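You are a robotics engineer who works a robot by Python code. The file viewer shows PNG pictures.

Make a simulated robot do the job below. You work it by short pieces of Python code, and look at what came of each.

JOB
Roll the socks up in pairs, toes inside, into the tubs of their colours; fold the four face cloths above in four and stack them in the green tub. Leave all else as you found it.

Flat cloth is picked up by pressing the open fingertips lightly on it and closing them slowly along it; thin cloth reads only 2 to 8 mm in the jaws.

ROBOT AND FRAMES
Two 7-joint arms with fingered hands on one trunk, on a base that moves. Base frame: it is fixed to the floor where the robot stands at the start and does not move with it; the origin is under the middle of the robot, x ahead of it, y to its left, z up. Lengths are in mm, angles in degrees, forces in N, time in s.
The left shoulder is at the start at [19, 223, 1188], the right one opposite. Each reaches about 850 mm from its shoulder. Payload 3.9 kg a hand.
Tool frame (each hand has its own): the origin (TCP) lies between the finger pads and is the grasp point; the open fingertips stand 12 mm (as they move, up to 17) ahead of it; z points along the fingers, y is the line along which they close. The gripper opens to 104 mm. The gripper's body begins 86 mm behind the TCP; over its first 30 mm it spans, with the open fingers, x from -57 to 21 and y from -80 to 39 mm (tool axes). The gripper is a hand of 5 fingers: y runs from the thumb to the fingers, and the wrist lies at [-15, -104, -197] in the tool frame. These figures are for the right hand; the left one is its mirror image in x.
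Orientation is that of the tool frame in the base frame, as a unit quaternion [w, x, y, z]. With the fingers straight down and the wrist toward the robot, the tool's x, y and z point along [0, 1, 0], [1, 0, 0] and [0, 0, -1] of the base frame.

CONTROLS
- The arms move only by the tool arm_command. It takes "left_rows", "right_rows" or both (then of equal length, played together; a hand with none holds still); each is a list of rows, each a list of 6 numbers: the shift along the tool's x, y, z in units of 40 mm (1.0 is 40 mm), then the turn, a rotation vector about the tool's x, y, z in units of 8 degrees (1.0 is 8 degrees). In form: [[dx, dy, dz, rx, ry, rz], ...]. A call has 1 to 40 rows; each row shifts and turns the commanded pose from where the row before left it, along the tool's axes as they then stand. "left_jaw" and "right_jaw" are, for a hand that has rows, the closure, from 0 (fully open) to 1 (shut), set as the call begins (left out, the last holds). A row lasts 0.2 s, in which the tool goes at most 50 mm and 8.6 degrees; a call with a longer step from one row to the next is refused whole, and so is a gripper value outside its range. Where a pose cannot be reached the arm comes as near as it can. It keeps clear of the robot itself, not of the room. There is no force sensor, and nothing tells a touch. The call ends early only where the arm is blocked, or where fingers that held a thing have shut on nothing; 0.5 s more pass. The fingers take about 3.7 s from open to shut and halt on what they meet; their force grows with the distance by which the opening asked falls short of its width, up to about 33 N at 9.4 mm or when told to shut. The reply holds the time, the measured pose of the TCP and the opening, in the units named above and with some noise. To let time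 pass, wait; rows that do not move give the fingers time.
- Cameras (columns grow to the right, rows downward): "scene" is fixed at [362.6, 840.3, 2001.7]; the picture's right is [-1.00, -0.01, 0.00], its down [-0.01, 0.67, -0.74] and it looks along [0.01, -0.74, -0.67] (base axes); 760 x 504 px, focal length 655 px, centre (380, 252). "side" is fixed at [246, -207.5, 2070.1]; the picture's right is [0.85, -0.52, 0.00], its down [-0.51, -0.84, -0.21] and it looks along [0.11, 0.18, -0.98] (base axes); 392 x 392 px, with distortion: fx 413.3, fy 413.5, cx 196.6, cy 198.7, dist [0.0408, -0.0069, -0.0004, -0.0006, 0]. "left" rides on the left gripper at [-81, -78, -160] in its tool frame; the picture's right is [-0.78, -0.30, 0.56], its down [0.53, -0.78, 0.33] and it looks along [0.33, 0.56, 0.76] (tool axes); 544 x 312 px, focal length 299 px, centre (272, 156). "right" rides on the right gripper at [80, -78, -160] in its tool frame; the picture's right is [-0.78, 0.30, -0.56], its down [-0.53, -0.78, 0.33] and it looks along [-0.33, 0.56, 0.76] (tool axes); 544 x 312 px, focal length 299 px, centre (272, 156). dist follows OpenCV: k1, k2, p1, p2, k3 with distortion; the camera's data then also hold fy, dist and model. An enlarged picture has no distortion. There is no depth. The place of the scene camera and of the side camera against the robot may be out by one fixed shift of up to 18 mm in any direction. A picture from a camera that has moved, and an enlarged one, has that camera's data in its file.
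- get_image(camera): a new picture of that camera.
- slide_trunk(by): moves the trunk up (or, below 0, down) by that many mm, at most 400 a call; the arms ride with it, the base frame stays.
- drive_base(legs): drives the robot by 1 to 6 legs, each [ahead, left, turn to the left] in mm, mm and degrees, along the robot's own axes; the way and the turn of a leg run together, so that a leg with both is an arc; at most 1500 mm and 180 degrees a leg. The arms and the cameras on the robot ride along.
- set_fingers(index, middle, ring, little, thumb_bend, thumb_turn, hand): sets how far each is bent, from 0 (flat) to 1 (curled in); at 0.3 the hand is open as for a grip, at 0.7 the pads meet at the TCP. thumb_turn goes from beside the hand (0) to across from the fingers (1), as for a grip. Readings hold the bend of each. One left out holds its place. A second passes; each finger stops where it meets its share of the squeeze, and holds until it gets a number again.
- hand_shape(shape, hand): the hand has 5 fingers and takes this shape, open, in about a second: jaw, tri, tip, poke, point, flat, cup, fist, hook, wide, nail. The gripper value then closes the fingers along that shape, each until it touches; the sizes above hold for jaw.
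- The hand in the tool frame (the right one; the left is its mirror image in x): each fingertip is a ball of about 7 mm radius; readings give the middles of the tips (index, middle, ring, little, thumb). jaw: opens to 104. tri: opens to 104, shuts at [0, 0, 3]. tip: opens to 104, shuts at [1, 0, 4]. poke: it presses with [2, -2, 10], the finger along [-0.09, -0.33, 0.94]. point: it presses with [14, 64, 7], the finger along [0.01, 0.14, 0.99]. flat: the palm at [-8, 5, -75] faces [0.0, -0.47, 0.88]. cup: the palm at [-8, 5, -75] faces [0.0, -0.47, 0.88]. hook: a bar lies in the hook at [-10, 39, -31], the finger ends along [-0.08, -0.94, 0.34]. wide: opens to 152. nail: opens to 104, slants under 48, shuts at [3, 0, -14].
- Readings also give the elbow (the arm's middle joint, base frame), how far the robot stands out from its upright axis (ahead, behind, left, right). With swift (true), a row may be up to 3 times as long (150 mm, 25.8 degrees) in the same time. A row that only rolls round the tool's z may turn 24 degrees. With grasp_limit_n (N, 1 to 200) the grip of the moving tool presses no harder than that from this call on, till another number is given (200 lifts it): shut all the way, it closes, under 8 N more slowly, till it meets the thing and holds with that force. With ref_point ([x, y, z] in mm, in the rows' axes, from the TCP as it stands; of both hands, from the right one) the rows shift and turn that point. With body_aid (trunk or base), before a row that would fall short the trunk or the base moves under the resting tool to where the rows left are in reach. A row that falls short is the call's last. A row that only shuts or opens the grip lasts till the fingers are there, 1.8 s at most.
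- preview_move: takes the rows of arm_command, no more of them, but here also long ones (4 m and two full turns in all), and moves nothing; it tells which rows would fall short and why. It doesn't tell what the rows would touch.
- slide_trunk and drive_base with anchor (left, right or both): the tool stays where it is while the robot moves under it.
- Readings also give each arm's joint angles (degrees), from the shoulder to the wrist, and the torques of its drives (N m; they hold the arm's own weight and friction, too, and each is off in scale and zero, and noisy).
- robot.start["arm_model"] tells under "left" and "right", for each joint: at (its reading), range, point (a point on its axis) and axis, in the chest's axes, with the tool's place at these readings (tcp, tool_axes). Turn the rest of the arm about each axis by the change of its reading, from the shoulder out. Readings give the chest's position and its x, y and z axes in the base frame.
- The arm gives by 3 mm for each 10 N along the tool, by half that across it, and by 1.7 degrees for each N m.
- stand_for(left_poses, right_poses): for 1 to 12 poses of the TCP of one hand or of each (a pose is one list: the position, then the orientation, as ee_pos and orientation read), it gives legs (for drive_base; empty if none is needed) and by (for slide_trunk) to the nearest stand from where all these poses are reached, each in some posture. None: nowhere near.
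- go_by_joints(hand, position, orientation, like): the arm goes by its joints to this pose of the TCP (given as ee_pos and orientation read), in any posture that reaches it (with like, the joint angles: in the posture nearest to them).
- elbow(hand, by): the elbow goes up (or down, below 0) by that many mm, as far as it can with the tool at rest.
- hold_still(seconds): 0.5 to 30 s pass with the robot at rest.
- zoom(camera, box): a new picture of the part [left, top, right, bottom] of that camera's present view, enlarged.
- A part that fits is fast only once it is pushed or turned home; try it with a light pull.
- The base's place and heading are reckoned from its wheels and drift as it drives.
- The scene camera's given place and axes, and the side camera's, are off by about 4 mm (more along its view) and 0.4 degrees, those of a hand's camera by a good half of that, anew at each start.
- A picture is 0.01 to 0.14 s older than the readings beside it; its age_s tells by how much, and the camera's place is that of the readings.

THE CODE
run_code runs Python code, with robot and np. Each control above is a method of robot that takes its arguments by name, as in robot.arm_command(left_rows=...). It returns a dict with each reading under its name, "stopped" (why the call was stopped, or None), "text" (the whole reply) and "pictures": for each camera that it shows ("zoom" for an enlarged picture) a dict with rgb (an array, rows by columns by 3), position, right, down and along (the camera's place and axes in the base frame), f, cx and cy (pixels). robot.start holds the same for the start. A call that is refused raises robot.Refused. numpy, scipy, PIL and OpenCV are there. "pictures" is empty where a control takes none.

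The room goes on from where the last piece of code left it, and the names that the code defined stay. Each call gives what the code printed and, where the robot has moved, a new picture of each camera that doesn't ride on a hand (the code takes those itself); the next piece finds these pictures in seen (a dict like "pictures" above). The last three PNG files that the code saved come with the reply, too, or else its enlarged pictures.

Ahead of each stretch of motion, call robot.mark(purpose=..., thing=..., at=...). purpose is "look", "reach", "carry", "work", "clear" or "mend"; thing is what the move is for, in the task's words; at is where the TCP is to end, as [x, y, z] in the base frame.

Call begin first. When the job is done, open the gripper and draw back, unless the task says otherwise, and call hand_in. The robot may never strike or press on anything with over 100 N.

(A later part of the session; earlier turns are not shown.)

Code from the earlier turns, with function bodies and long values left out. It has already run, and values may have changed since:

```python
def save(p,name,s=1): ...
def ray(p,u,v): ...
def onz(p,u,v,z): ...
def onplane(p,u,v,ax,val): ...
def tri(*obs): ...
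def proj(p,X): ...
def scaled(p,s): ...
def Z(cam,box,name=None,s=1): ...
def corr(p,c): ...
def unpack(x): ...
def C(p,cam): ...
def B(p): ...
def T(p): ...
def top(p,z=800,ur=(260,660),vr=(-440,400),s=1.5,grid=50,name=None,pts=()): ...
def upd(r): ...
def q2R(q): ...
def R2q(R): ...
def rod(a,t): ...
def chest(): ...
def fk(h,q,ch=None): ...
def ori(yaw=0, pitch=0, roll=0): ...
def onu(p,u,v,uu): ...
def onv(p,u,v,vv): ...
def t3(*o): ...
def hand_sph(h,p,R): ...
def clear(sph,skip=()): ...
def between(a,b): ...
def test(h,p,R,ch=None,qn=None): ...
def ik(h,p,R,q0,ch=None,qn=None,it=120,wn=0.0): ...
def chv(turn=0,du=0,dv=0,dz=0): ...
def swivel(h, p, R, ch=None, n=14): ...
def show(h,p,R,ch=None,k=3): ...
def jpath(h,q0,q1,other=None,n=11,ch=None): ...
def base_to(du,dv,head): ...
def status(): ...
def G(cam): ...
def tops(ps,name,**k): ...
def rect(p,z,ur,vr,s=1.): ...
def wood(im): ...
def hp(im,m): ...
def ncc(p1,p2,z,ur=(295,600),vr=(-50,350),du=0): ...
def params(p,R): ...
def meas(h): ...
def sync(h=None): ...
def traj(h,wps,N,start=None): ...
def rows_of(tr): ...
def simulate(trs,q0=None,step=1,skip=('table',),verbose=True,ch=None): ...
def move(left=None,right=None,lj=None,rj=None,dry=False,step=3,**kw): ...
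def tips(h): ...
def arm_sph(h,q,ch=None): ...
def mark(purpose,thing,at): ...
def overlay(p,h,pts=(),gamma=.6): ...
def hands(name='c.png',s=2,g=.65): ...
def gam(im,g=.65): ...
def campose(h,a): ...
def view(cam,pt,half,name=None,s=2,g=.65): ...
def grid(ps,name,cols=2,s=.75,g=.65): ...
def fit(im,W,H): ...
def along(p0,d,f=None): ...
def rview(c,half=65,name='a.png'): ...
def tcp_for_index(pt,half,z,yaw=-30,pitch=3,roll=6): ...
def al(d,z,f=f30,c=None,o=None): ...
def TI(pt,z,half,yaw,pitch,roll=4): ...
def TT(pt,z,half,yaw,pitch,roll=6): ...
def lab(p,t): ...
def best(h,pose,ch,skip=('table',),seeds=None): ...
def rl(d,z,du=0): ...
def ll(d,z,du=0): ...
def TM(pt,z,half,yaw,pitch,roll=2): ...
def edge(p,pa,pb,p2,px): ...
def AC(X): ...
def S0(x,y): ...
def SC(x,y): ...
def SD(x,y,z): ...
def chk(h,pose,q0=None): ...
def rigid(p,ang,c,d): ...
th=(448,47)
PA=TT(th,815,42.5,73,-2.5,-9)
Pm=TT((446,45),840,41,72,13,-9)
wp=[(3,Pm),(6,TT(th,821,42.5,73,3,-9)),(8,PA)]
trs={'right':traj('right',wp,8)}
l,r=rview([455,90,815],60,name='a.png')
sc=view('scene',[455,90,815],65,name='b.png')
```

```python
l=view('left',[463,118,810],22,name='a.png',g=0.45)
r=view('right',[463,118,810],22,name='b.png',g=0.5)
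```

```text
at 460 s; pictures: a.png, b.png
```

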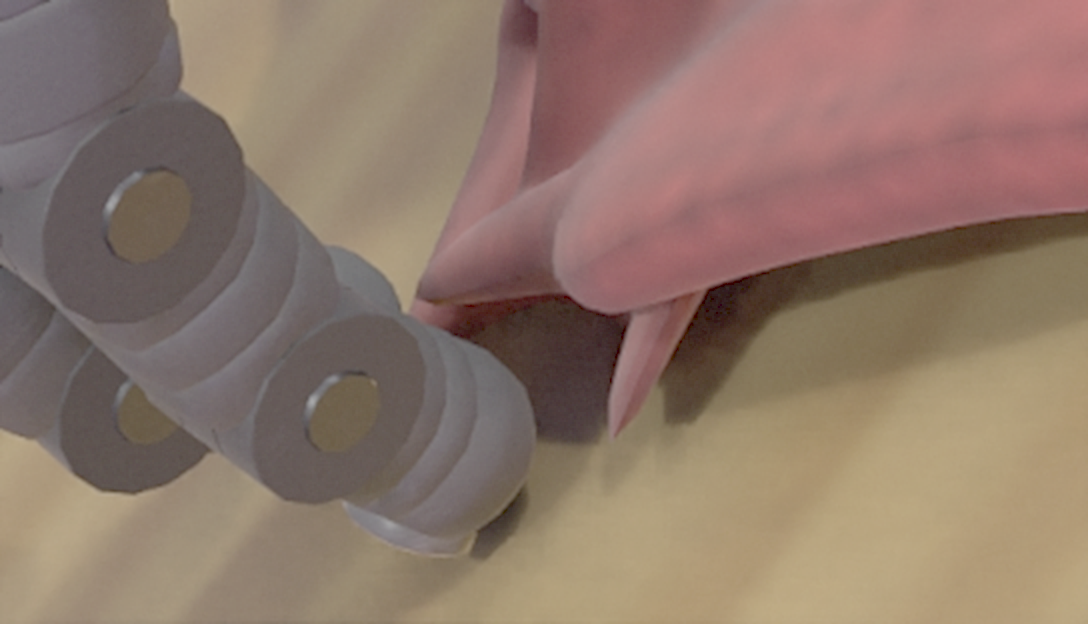

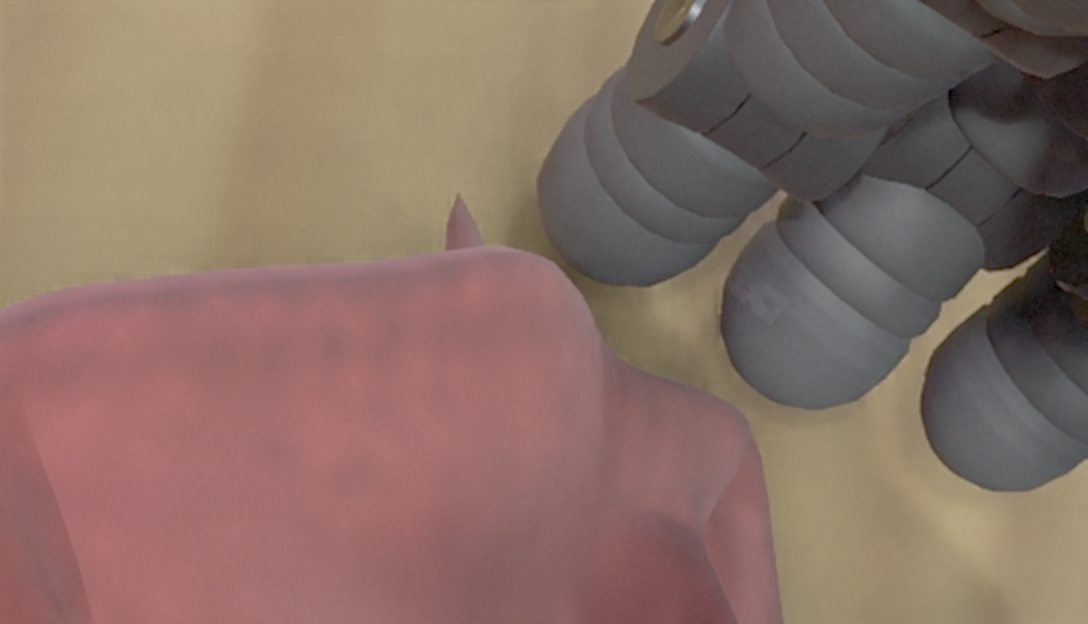

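```python
print('inner tip',t3((l,615,437),(r,458,193)))
th=(448.5,47)
wp=[(1,TT(th,814.8,41.5,73,-3.4,-9)),(7,TT(th,814.3,30.5,73,-4.4,-9))]
mark('work','red socks',wp[-1][1][:3])
move(right=wp,rj=0.55,grasp_limit_n=6)
print(tips('right'))
l,r=rview([458,95,815],45,name='a.png')
sc=view('scene',[455,90,815],65,name='b.png')
```

```text
inner tip (array([455., 125., 807.]), [0.9, 0.9])
right at [457.8  79.  814.8  73.   -4.4  -8.9] off [ 0.8  2.5 -0.3  0.   0.   0.1] gap 38.4 elb [ 254. -249. 1089.]
[[459.8 104.7 808.8]
 [475.9  98.1 812. ]
 [489.9  90.4 816.1]
 [503.3  89.7 831.5]
 [451.8  54.7 814. ]]
at 462 s; pictures: scene, side, a.png, b.png
```

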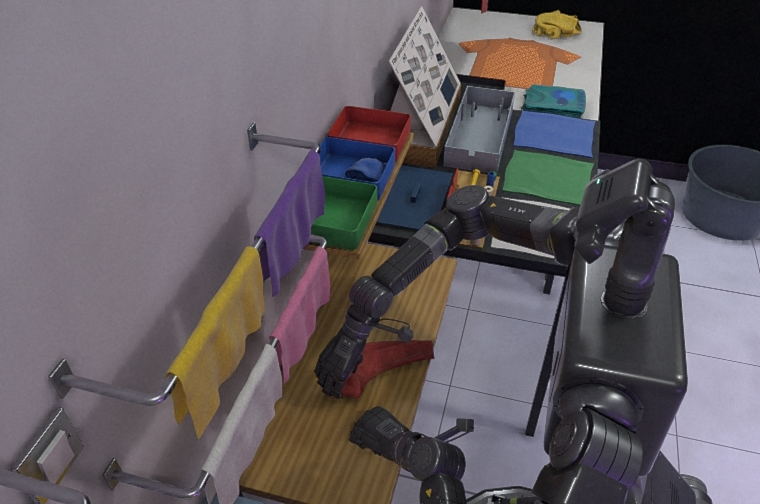

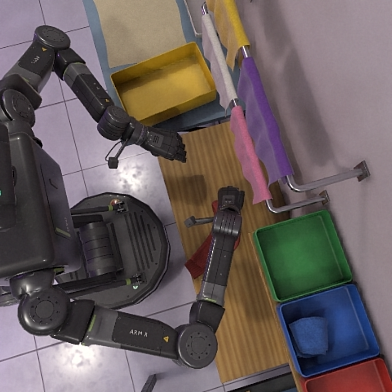

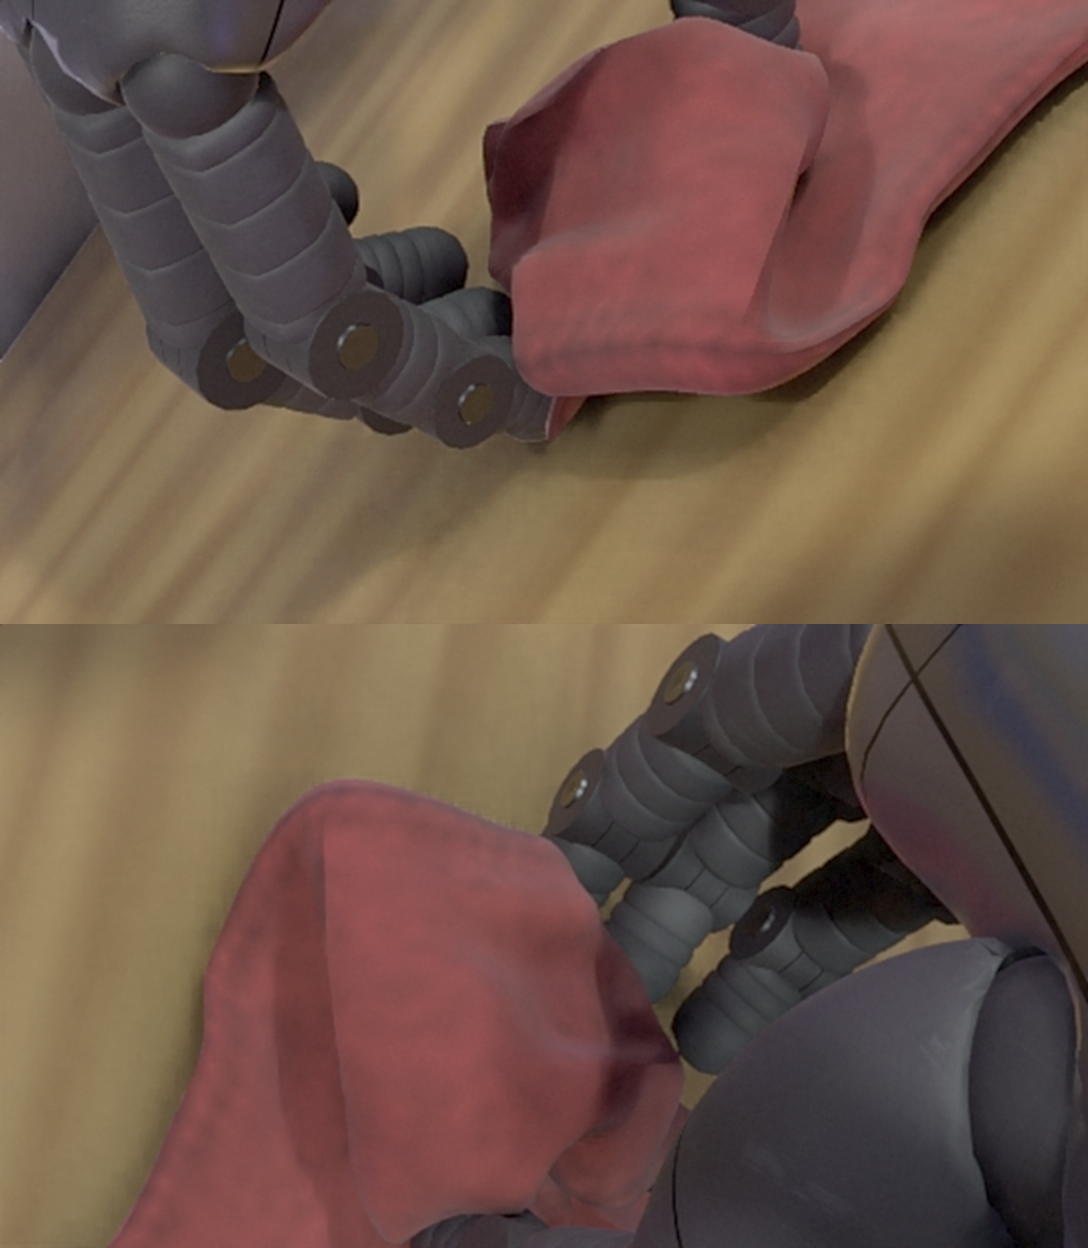

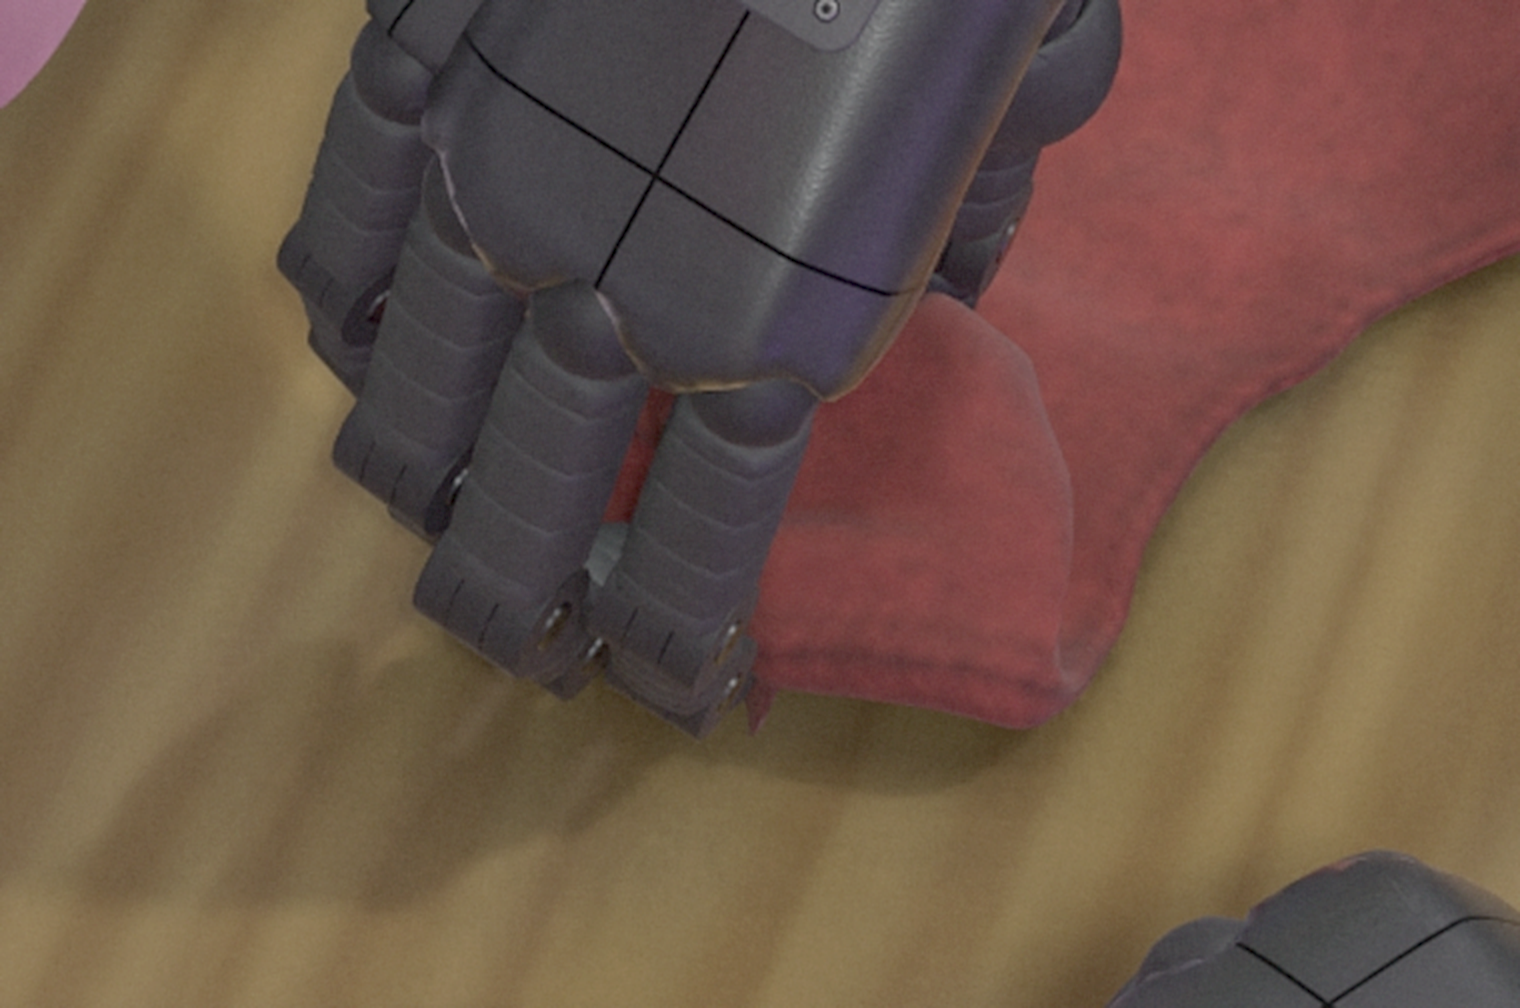

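```python
l=view('left',[458,100,815],28,name='a.png',g=0.45)
r=view('right',[465,90,815],28,name='b.png',g=0.5)
```

```text
at 462 s; pictures: a.png, b.png
```

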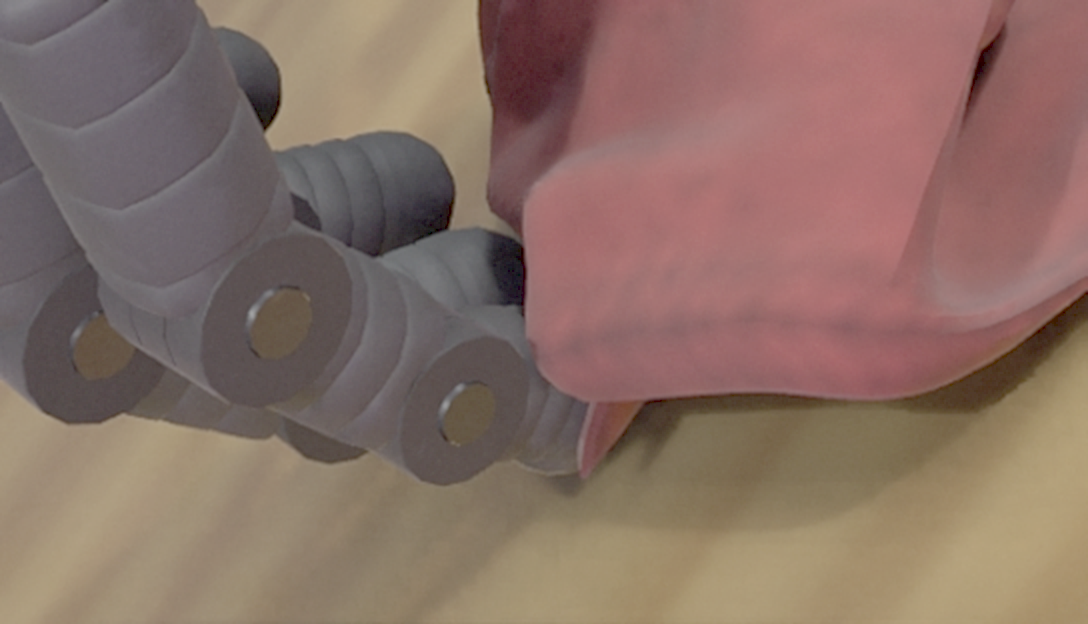

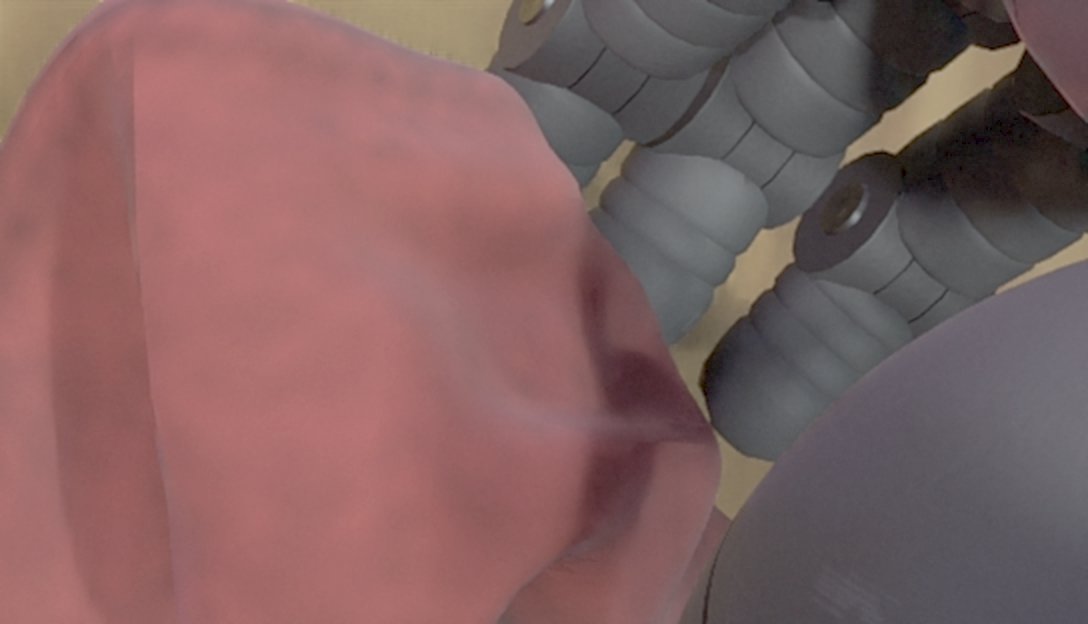

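```python
th=(450.7,52.2)
wp=[(4,TT(th,814.5,25,73,15,-9))]
mark('work','red socks',wp[-1][1][:3])
move(right=wp)
print(tips('right'))
l,r=rview([458,85,822],40,name='a.png')
sc=view('scene',[455,85,815],60,name='b.png')
```

```text
right at [456.9  75.8 823.6  73.   15.1  -9.4] off [-0.2  1.2 -0.4  0.   0.1 -0.4] gap 30.7 elb [ 211. -293. 1065.]
[[458.6 100.  824.8]
 [474.3  93.  827.3]
 [488.3  83.2 831.9]
 [499.4  76.9 846.5]
 [451.2  53.  814.5]]
at 463 s; pictures: scene, side, a.png, b.png
```

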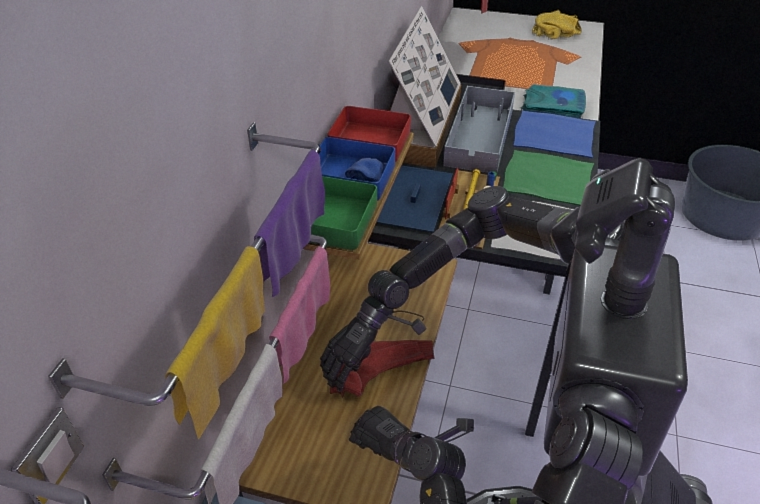

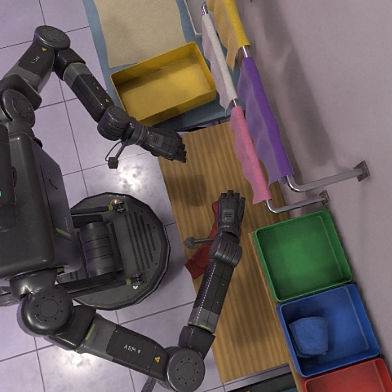

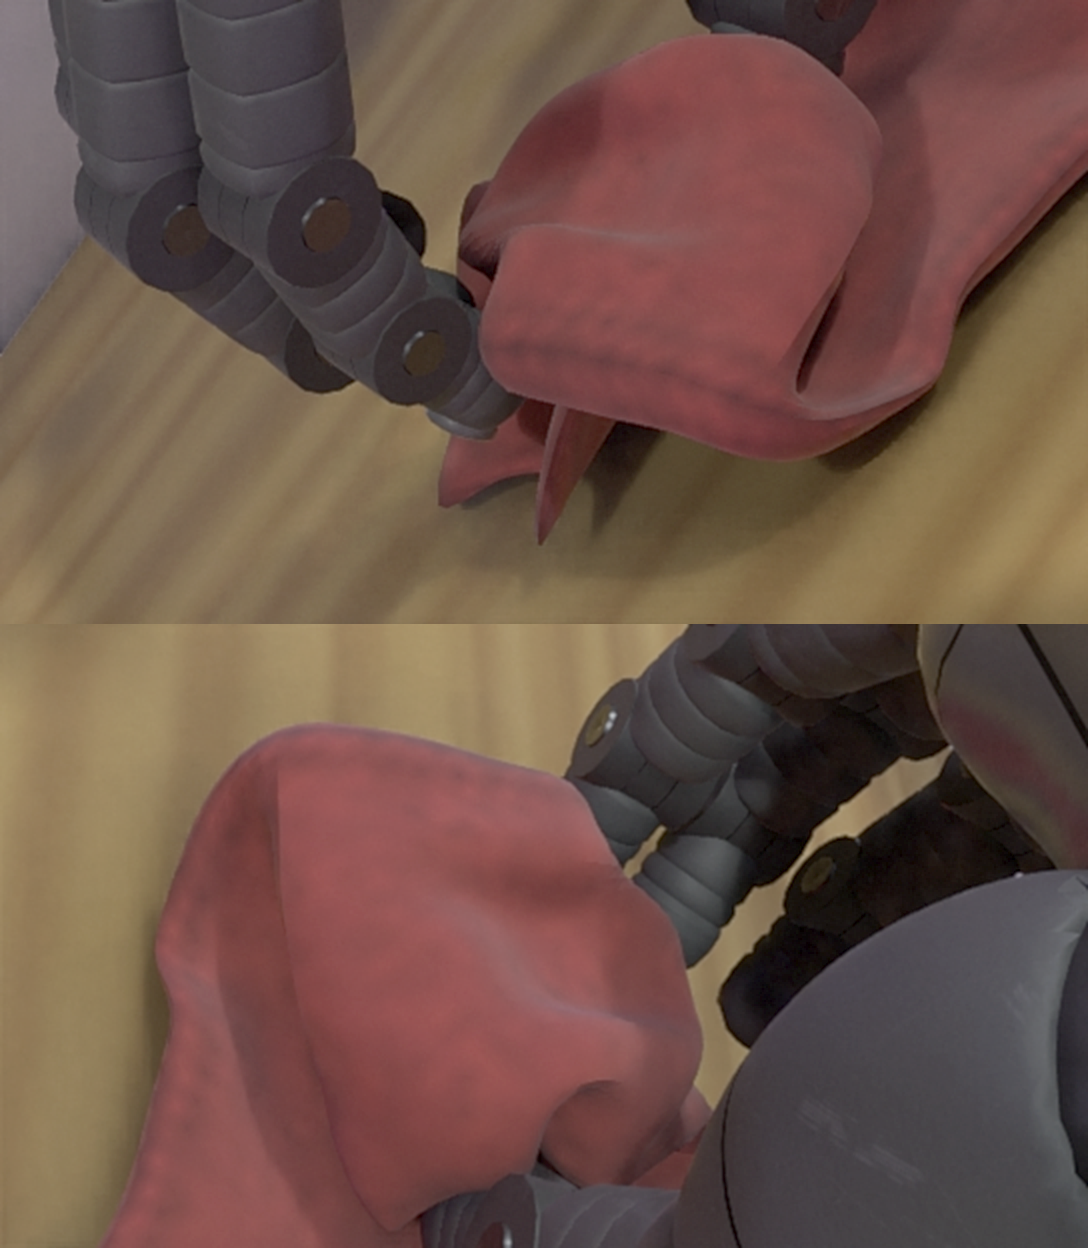

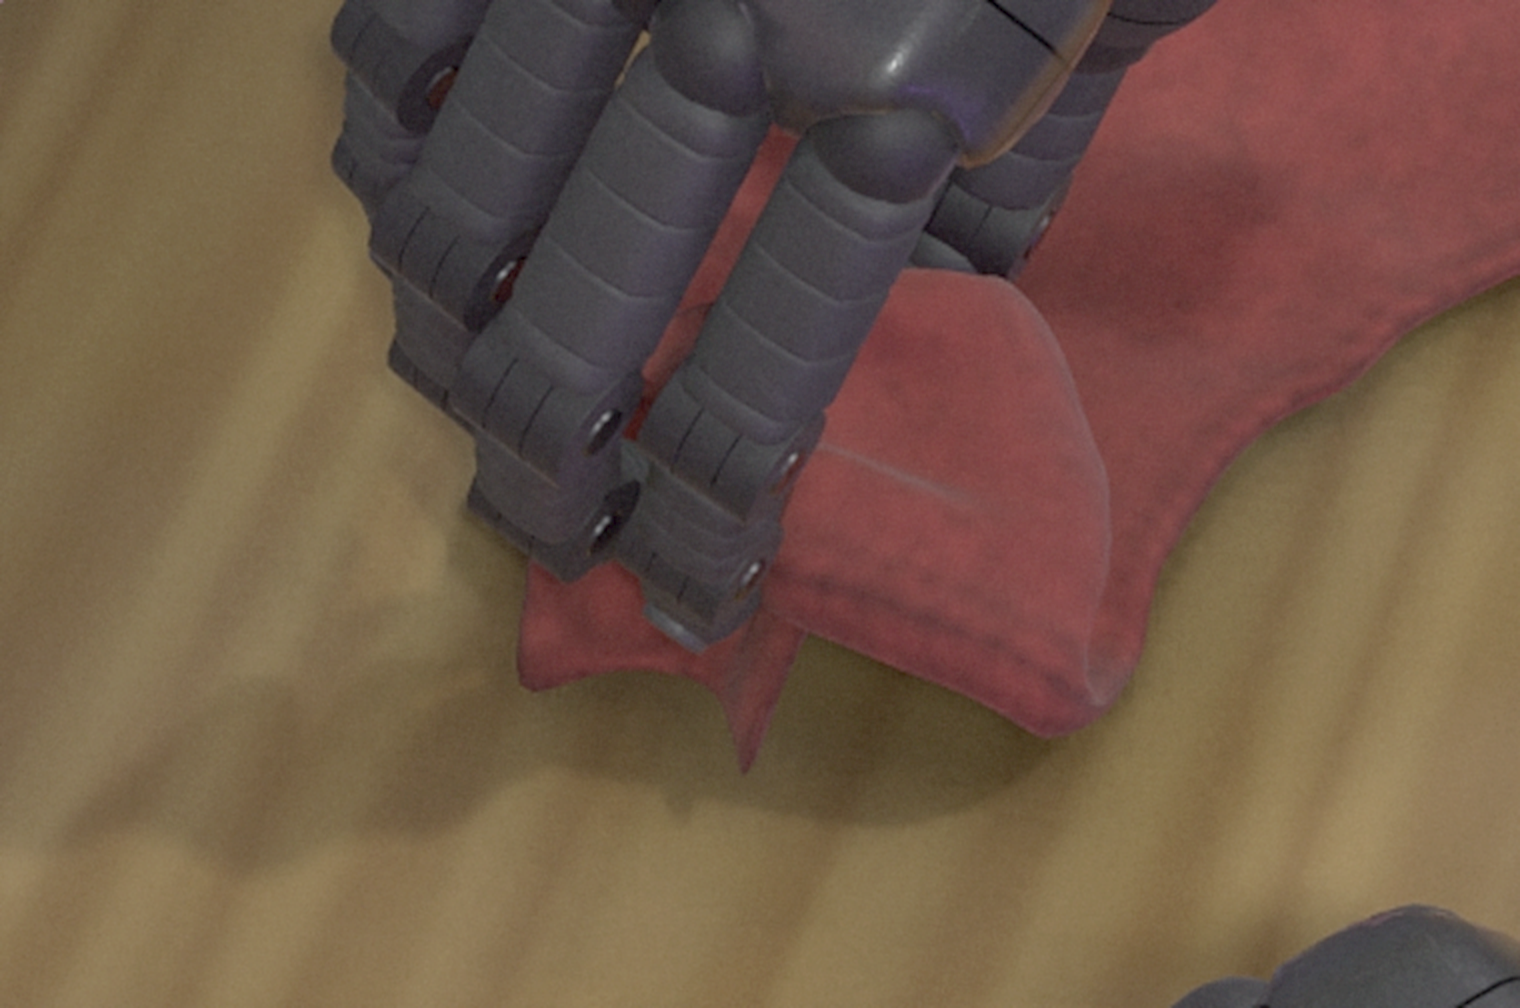

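```python
th=(450.7,52.2)
wp=[(6,TT(th,815,12,72,27,-9)),(8,TT(th,816,10,72,28,-9)),(11,TT((451,46),828,10,72,32,-9))]
move(right=wp,dry=True,step=3)
mark('work','red socks',wp[-1][1][:3])
move(right=wp,rj=1.0,grasp_limit_n=5)
print(tips('right'))
l,r=rview([455,70,822],50,name='a.png')
sc=view('scene',[455,70,815],65,name='b.png')
```

```text
max step 6.7 2.8
 0 r [ 63  42 -86  94  86 -25 -34] e0 [(56, 'shelf', 'wrist'), (64, 'bracket', 'wrist')] | (135, 'fm', 'kn')
 3 r [ 58  44 -82  94  96 -21 -46] e0 [(73, 'shelf', 'wrist'), (77, 'lowcloth', 'heel')] | (142, 'fm', 'fm')
 6 r [ 49  46 -73  94 110 -21 -65] e0 [(92, 'lowcloth', 'palm'), (95, 'shelf', 'wrist')] | (149, 'fm', 'fm')
 9 r [ 45  46 -68  93 114 -22 -71] e0 [(93, 'lowcloth', 'palm'), (99, 'shelf', 'wrist')] | (151, 'fm', 'fm')
11 r [ 42  46 -64  94 119 -24 -76] e0 [(90, 'lowcloth', 'kn'), (100, 'shelf', 'wrist')] | (153, 'fm', 'fm')
every row is in reach
right fingertips at the last pose, as now bent (base frame): [[459.0, -47.0, 843.0], [471.0, -58.0, 844.0], [481.0, -73.0, 847.0], [488.0, -85.0, 861.0], [441.0, -85.0, 819.0]]
right at [452.3  53.  835.3  72.1  32.1  -9.1] off [-0.3  0.4 -0.7  0.1  0.1 -0.1] gap 10.1 elb [ 148. -313. 1013.]
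[[451.1  65.6 837.3]
 [466.1  57.8 839.6]
 [479.3  47.5 841.6]
 [489.4  37.7 855.2]
 [449.9  45.7 828.1]]
at 466 s; pictures: scene, side, a.png, b.png
```

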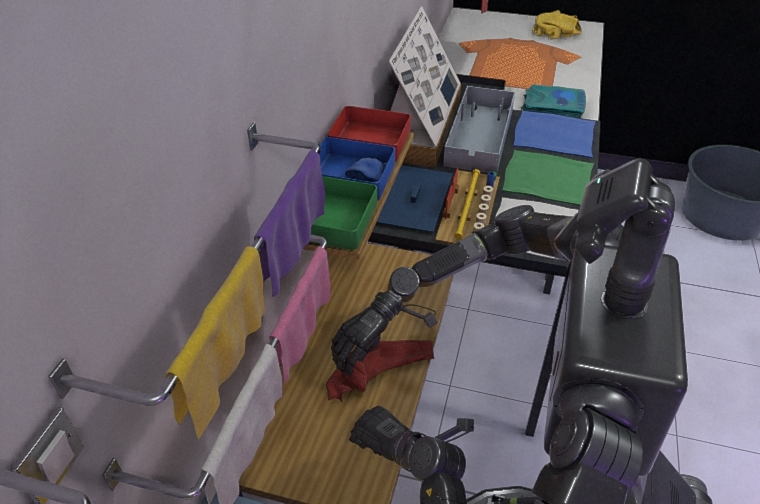

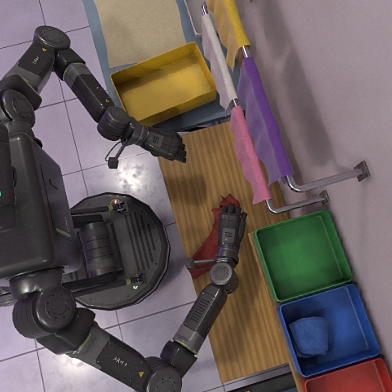

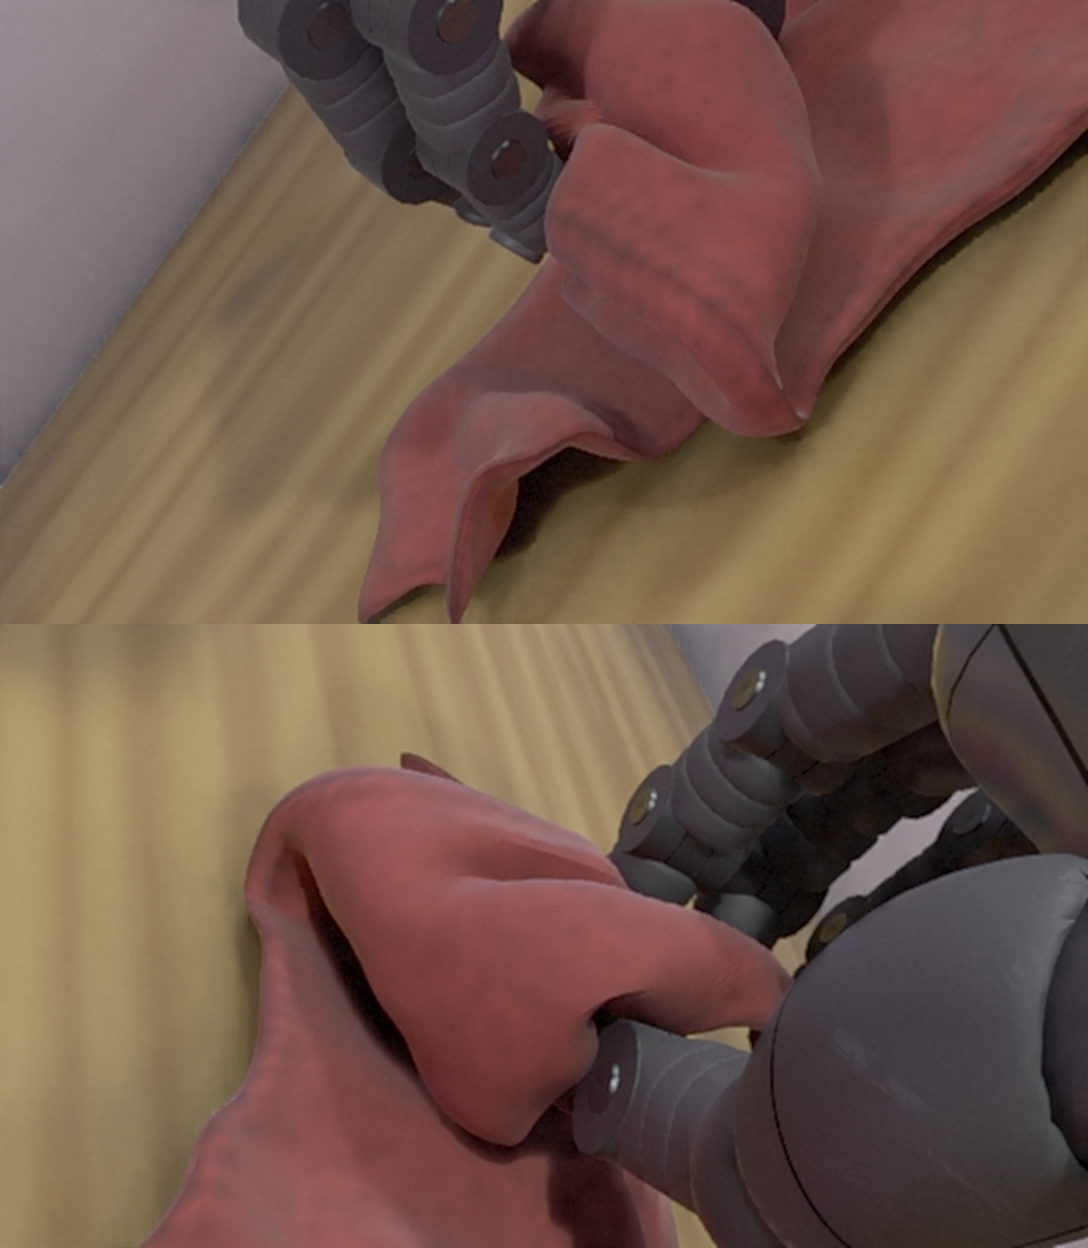

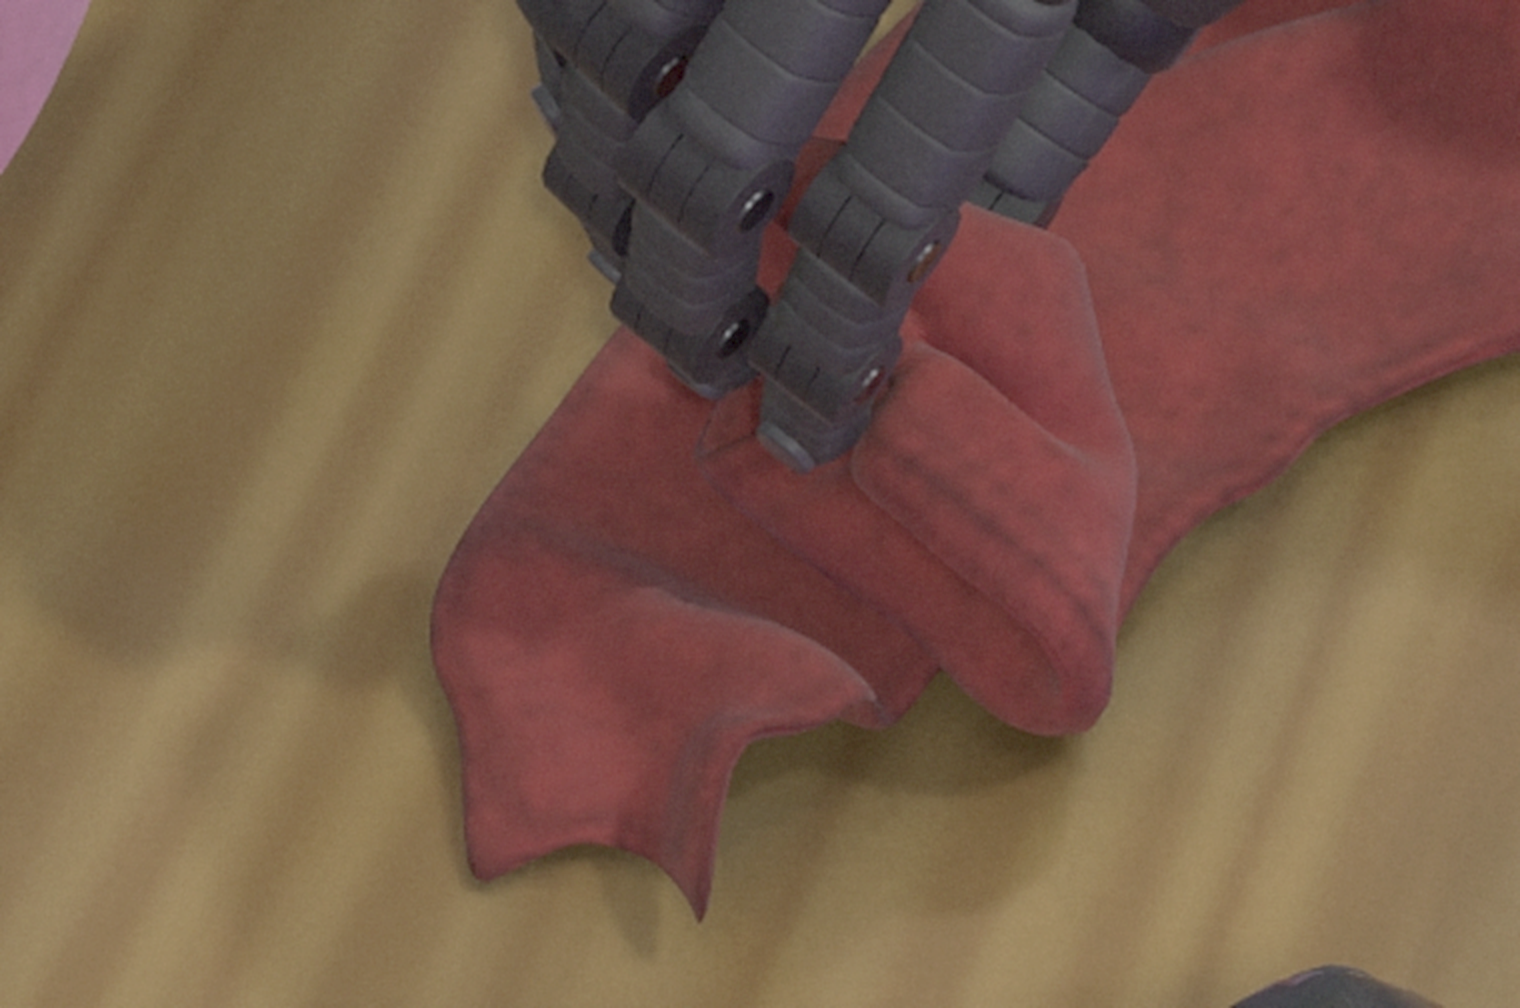

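```python
l=view('left',[455,100,812],34,name='a.png',g=0.5)
sc=view('scene',[455,100,812],45,name='b.png',g=0.5)
sd=view('side',[455,90,805],70,name='c.png')
```

```text
at 466 s; pictures: a.png, b.png, c.png
```

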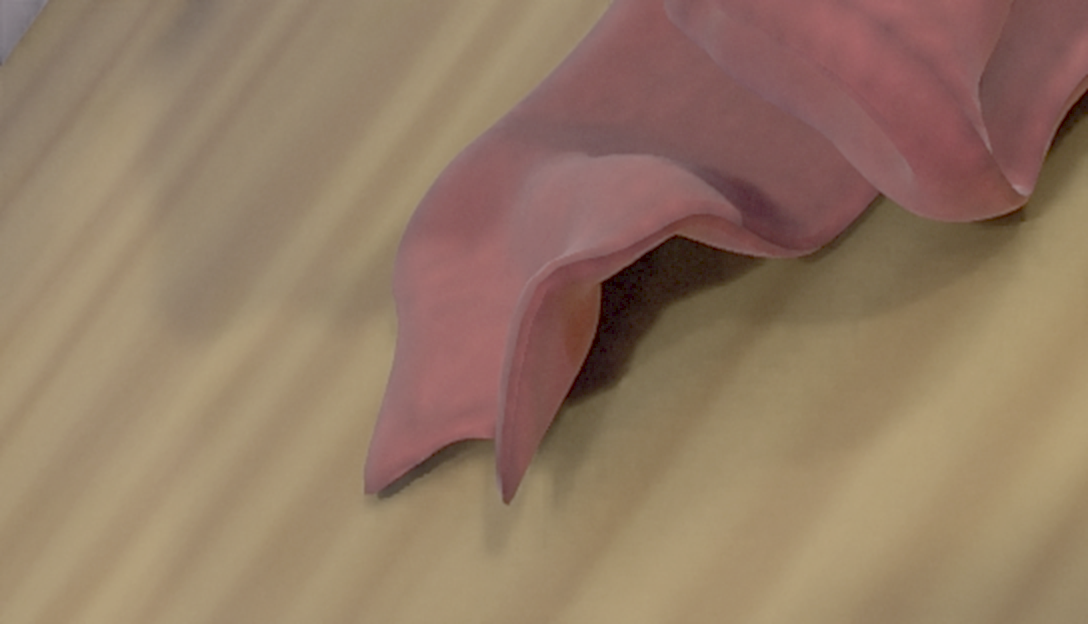

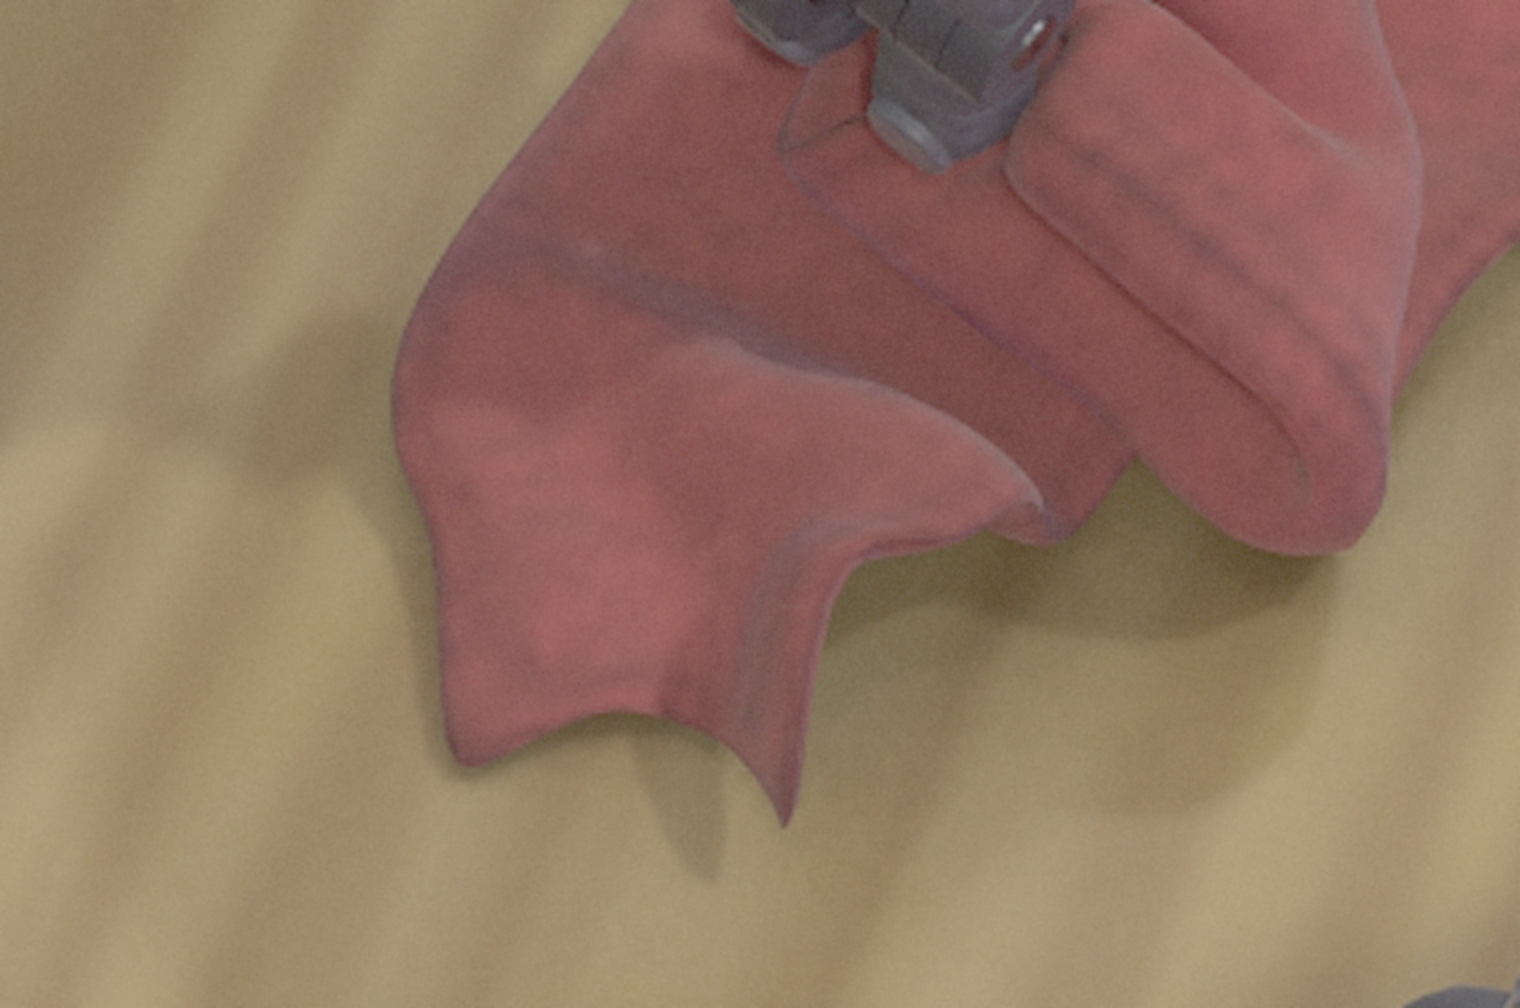

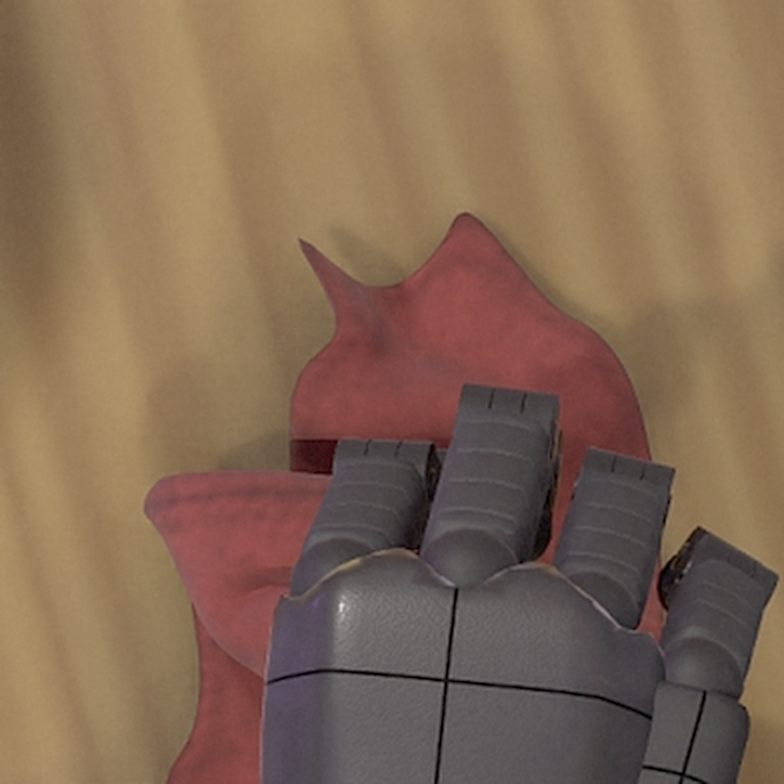

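```python
print('inner tip',t3((l,507,503),(sd,300,239)),t3((l,507,503),(sc,785,826)))
print('outer tip',t3((l,368,493),(sd,465,213)),t3((l,368,493),(sc,468,765)))
print('notch',t3((l,475,438),(sd,385,287)))
print('corner',t3((l,540,272),(sd,333,335)),t3((l,540,272),(sc,850,565)))
print('peak',t3((l,700,215),(sd,292,400)),t3((l,700,215),(sc,1020,500)))
print('foot',t3((l,815,250),(sc,1065,540)),T(onz(l,815,250,802)))
print('B inner kink',t3((l,1022,200),(sd,146,510)),t3((l,1022,200),(sc,1375,520)))
print('B fold outer',t3((l,668,8),(sc,780,150)))
print('A outer corner',T(onz(sd,600,335,803)),T(onz(sc,392,390,803)))
```

```text
inner tip (array([445., 122., 810.]), [0.4, 0.4]) (array([446., 125., 808.]), [2.8, 2.8])
outer tip (array([476., 120., 804.]), [0.4, 0.4]) (array([476., 122., 803.]), [2.8, 2.8])
notch (array([459., 112., 807.]), [2.2, 2.2])
corner (array([445., 102., 823.]), [0.9, 0.9]) (array([445., 106., 822.]), [3.5, 3.5])
peak (array([434.,  92., 820.]), [0.7, 0.7]) (array([433.,  93., 818.]), [2.6, 2.6])
foot (array([432.,  87., 804.]), [2.7, 2.7]) [436.2405016   81.75475675 802.        ]
B inner kink (array([404.,  82., 811.]), [0.0, 0.0]) (array([404.,  83., 810.]), [1.4, 1.4])
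B fold outer (array([467.,  60., 813.]), [2.4, 2.4])
A outer corner [492.70635955  91.39320698 803.        ] [495.07706605  89.85569371 803.        ]
at 466 s; pictures: none, as the robot has not moved
```

```python
wp=[(3,TT((455,35),829,11,72,38,-9)),(6,TT((458,27),822,11,72,44,-9))]
move(right=wp,dry=True,step=3)
mark('work','red socks',wp[-1][1][:3])
move(right=wp)
print(tips('right'))
l,r=rview([452,55,820],55,name='a.png')
sc=view('scene',[452,55,815],65,name='b.png')
```

```text
max step 5.0 2.4
 0 r [ 42  47 -64  94 119 -24 -76] e0 [(90, 'lowcloth', 'kn'), (100, 'shelf', 'wrist')] | (153, 'fm', 'fm')
 3 r [ 34  45 -53  90 128 -29 -89] e0 [(91, 'lowcloth', 'kn'), (116, 'shelf', 'wrist')] | (166, 'fm', 'fm')
 6 r [  27   41  -44   85  136  -36 -101] e0 [(104, 'lowcloth', 'kn'), (128, 'wall', 'lit')] | (181, 'fm', 'fm')
every row is in reach
right fingertips at the last pose, as now bent (base frame): [[454.0, -77.0, 836.0], [466.0, -89.0, 836.0], [477.0, -103.0, 838.0], [482.0, -117.0, 850.0], [448.0, -94.0, 822.0]]
right at [459.3  33.7 831.5  71.9  44.1  -8.7] off [-0.   1.1 -0.4 -0.1  0.1  0.3] gap 10.8 elb [ 110. -290.  962.]
[[456.4  44.1 835. ]
 [472.1  38.2 836.9]
 [485.3  26.4 837.8]
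 [495.2  14.5 850.1]
 [456.2  27.6 823.7]]
at 467 s; pictures: scene, side, a.png, b.png
```

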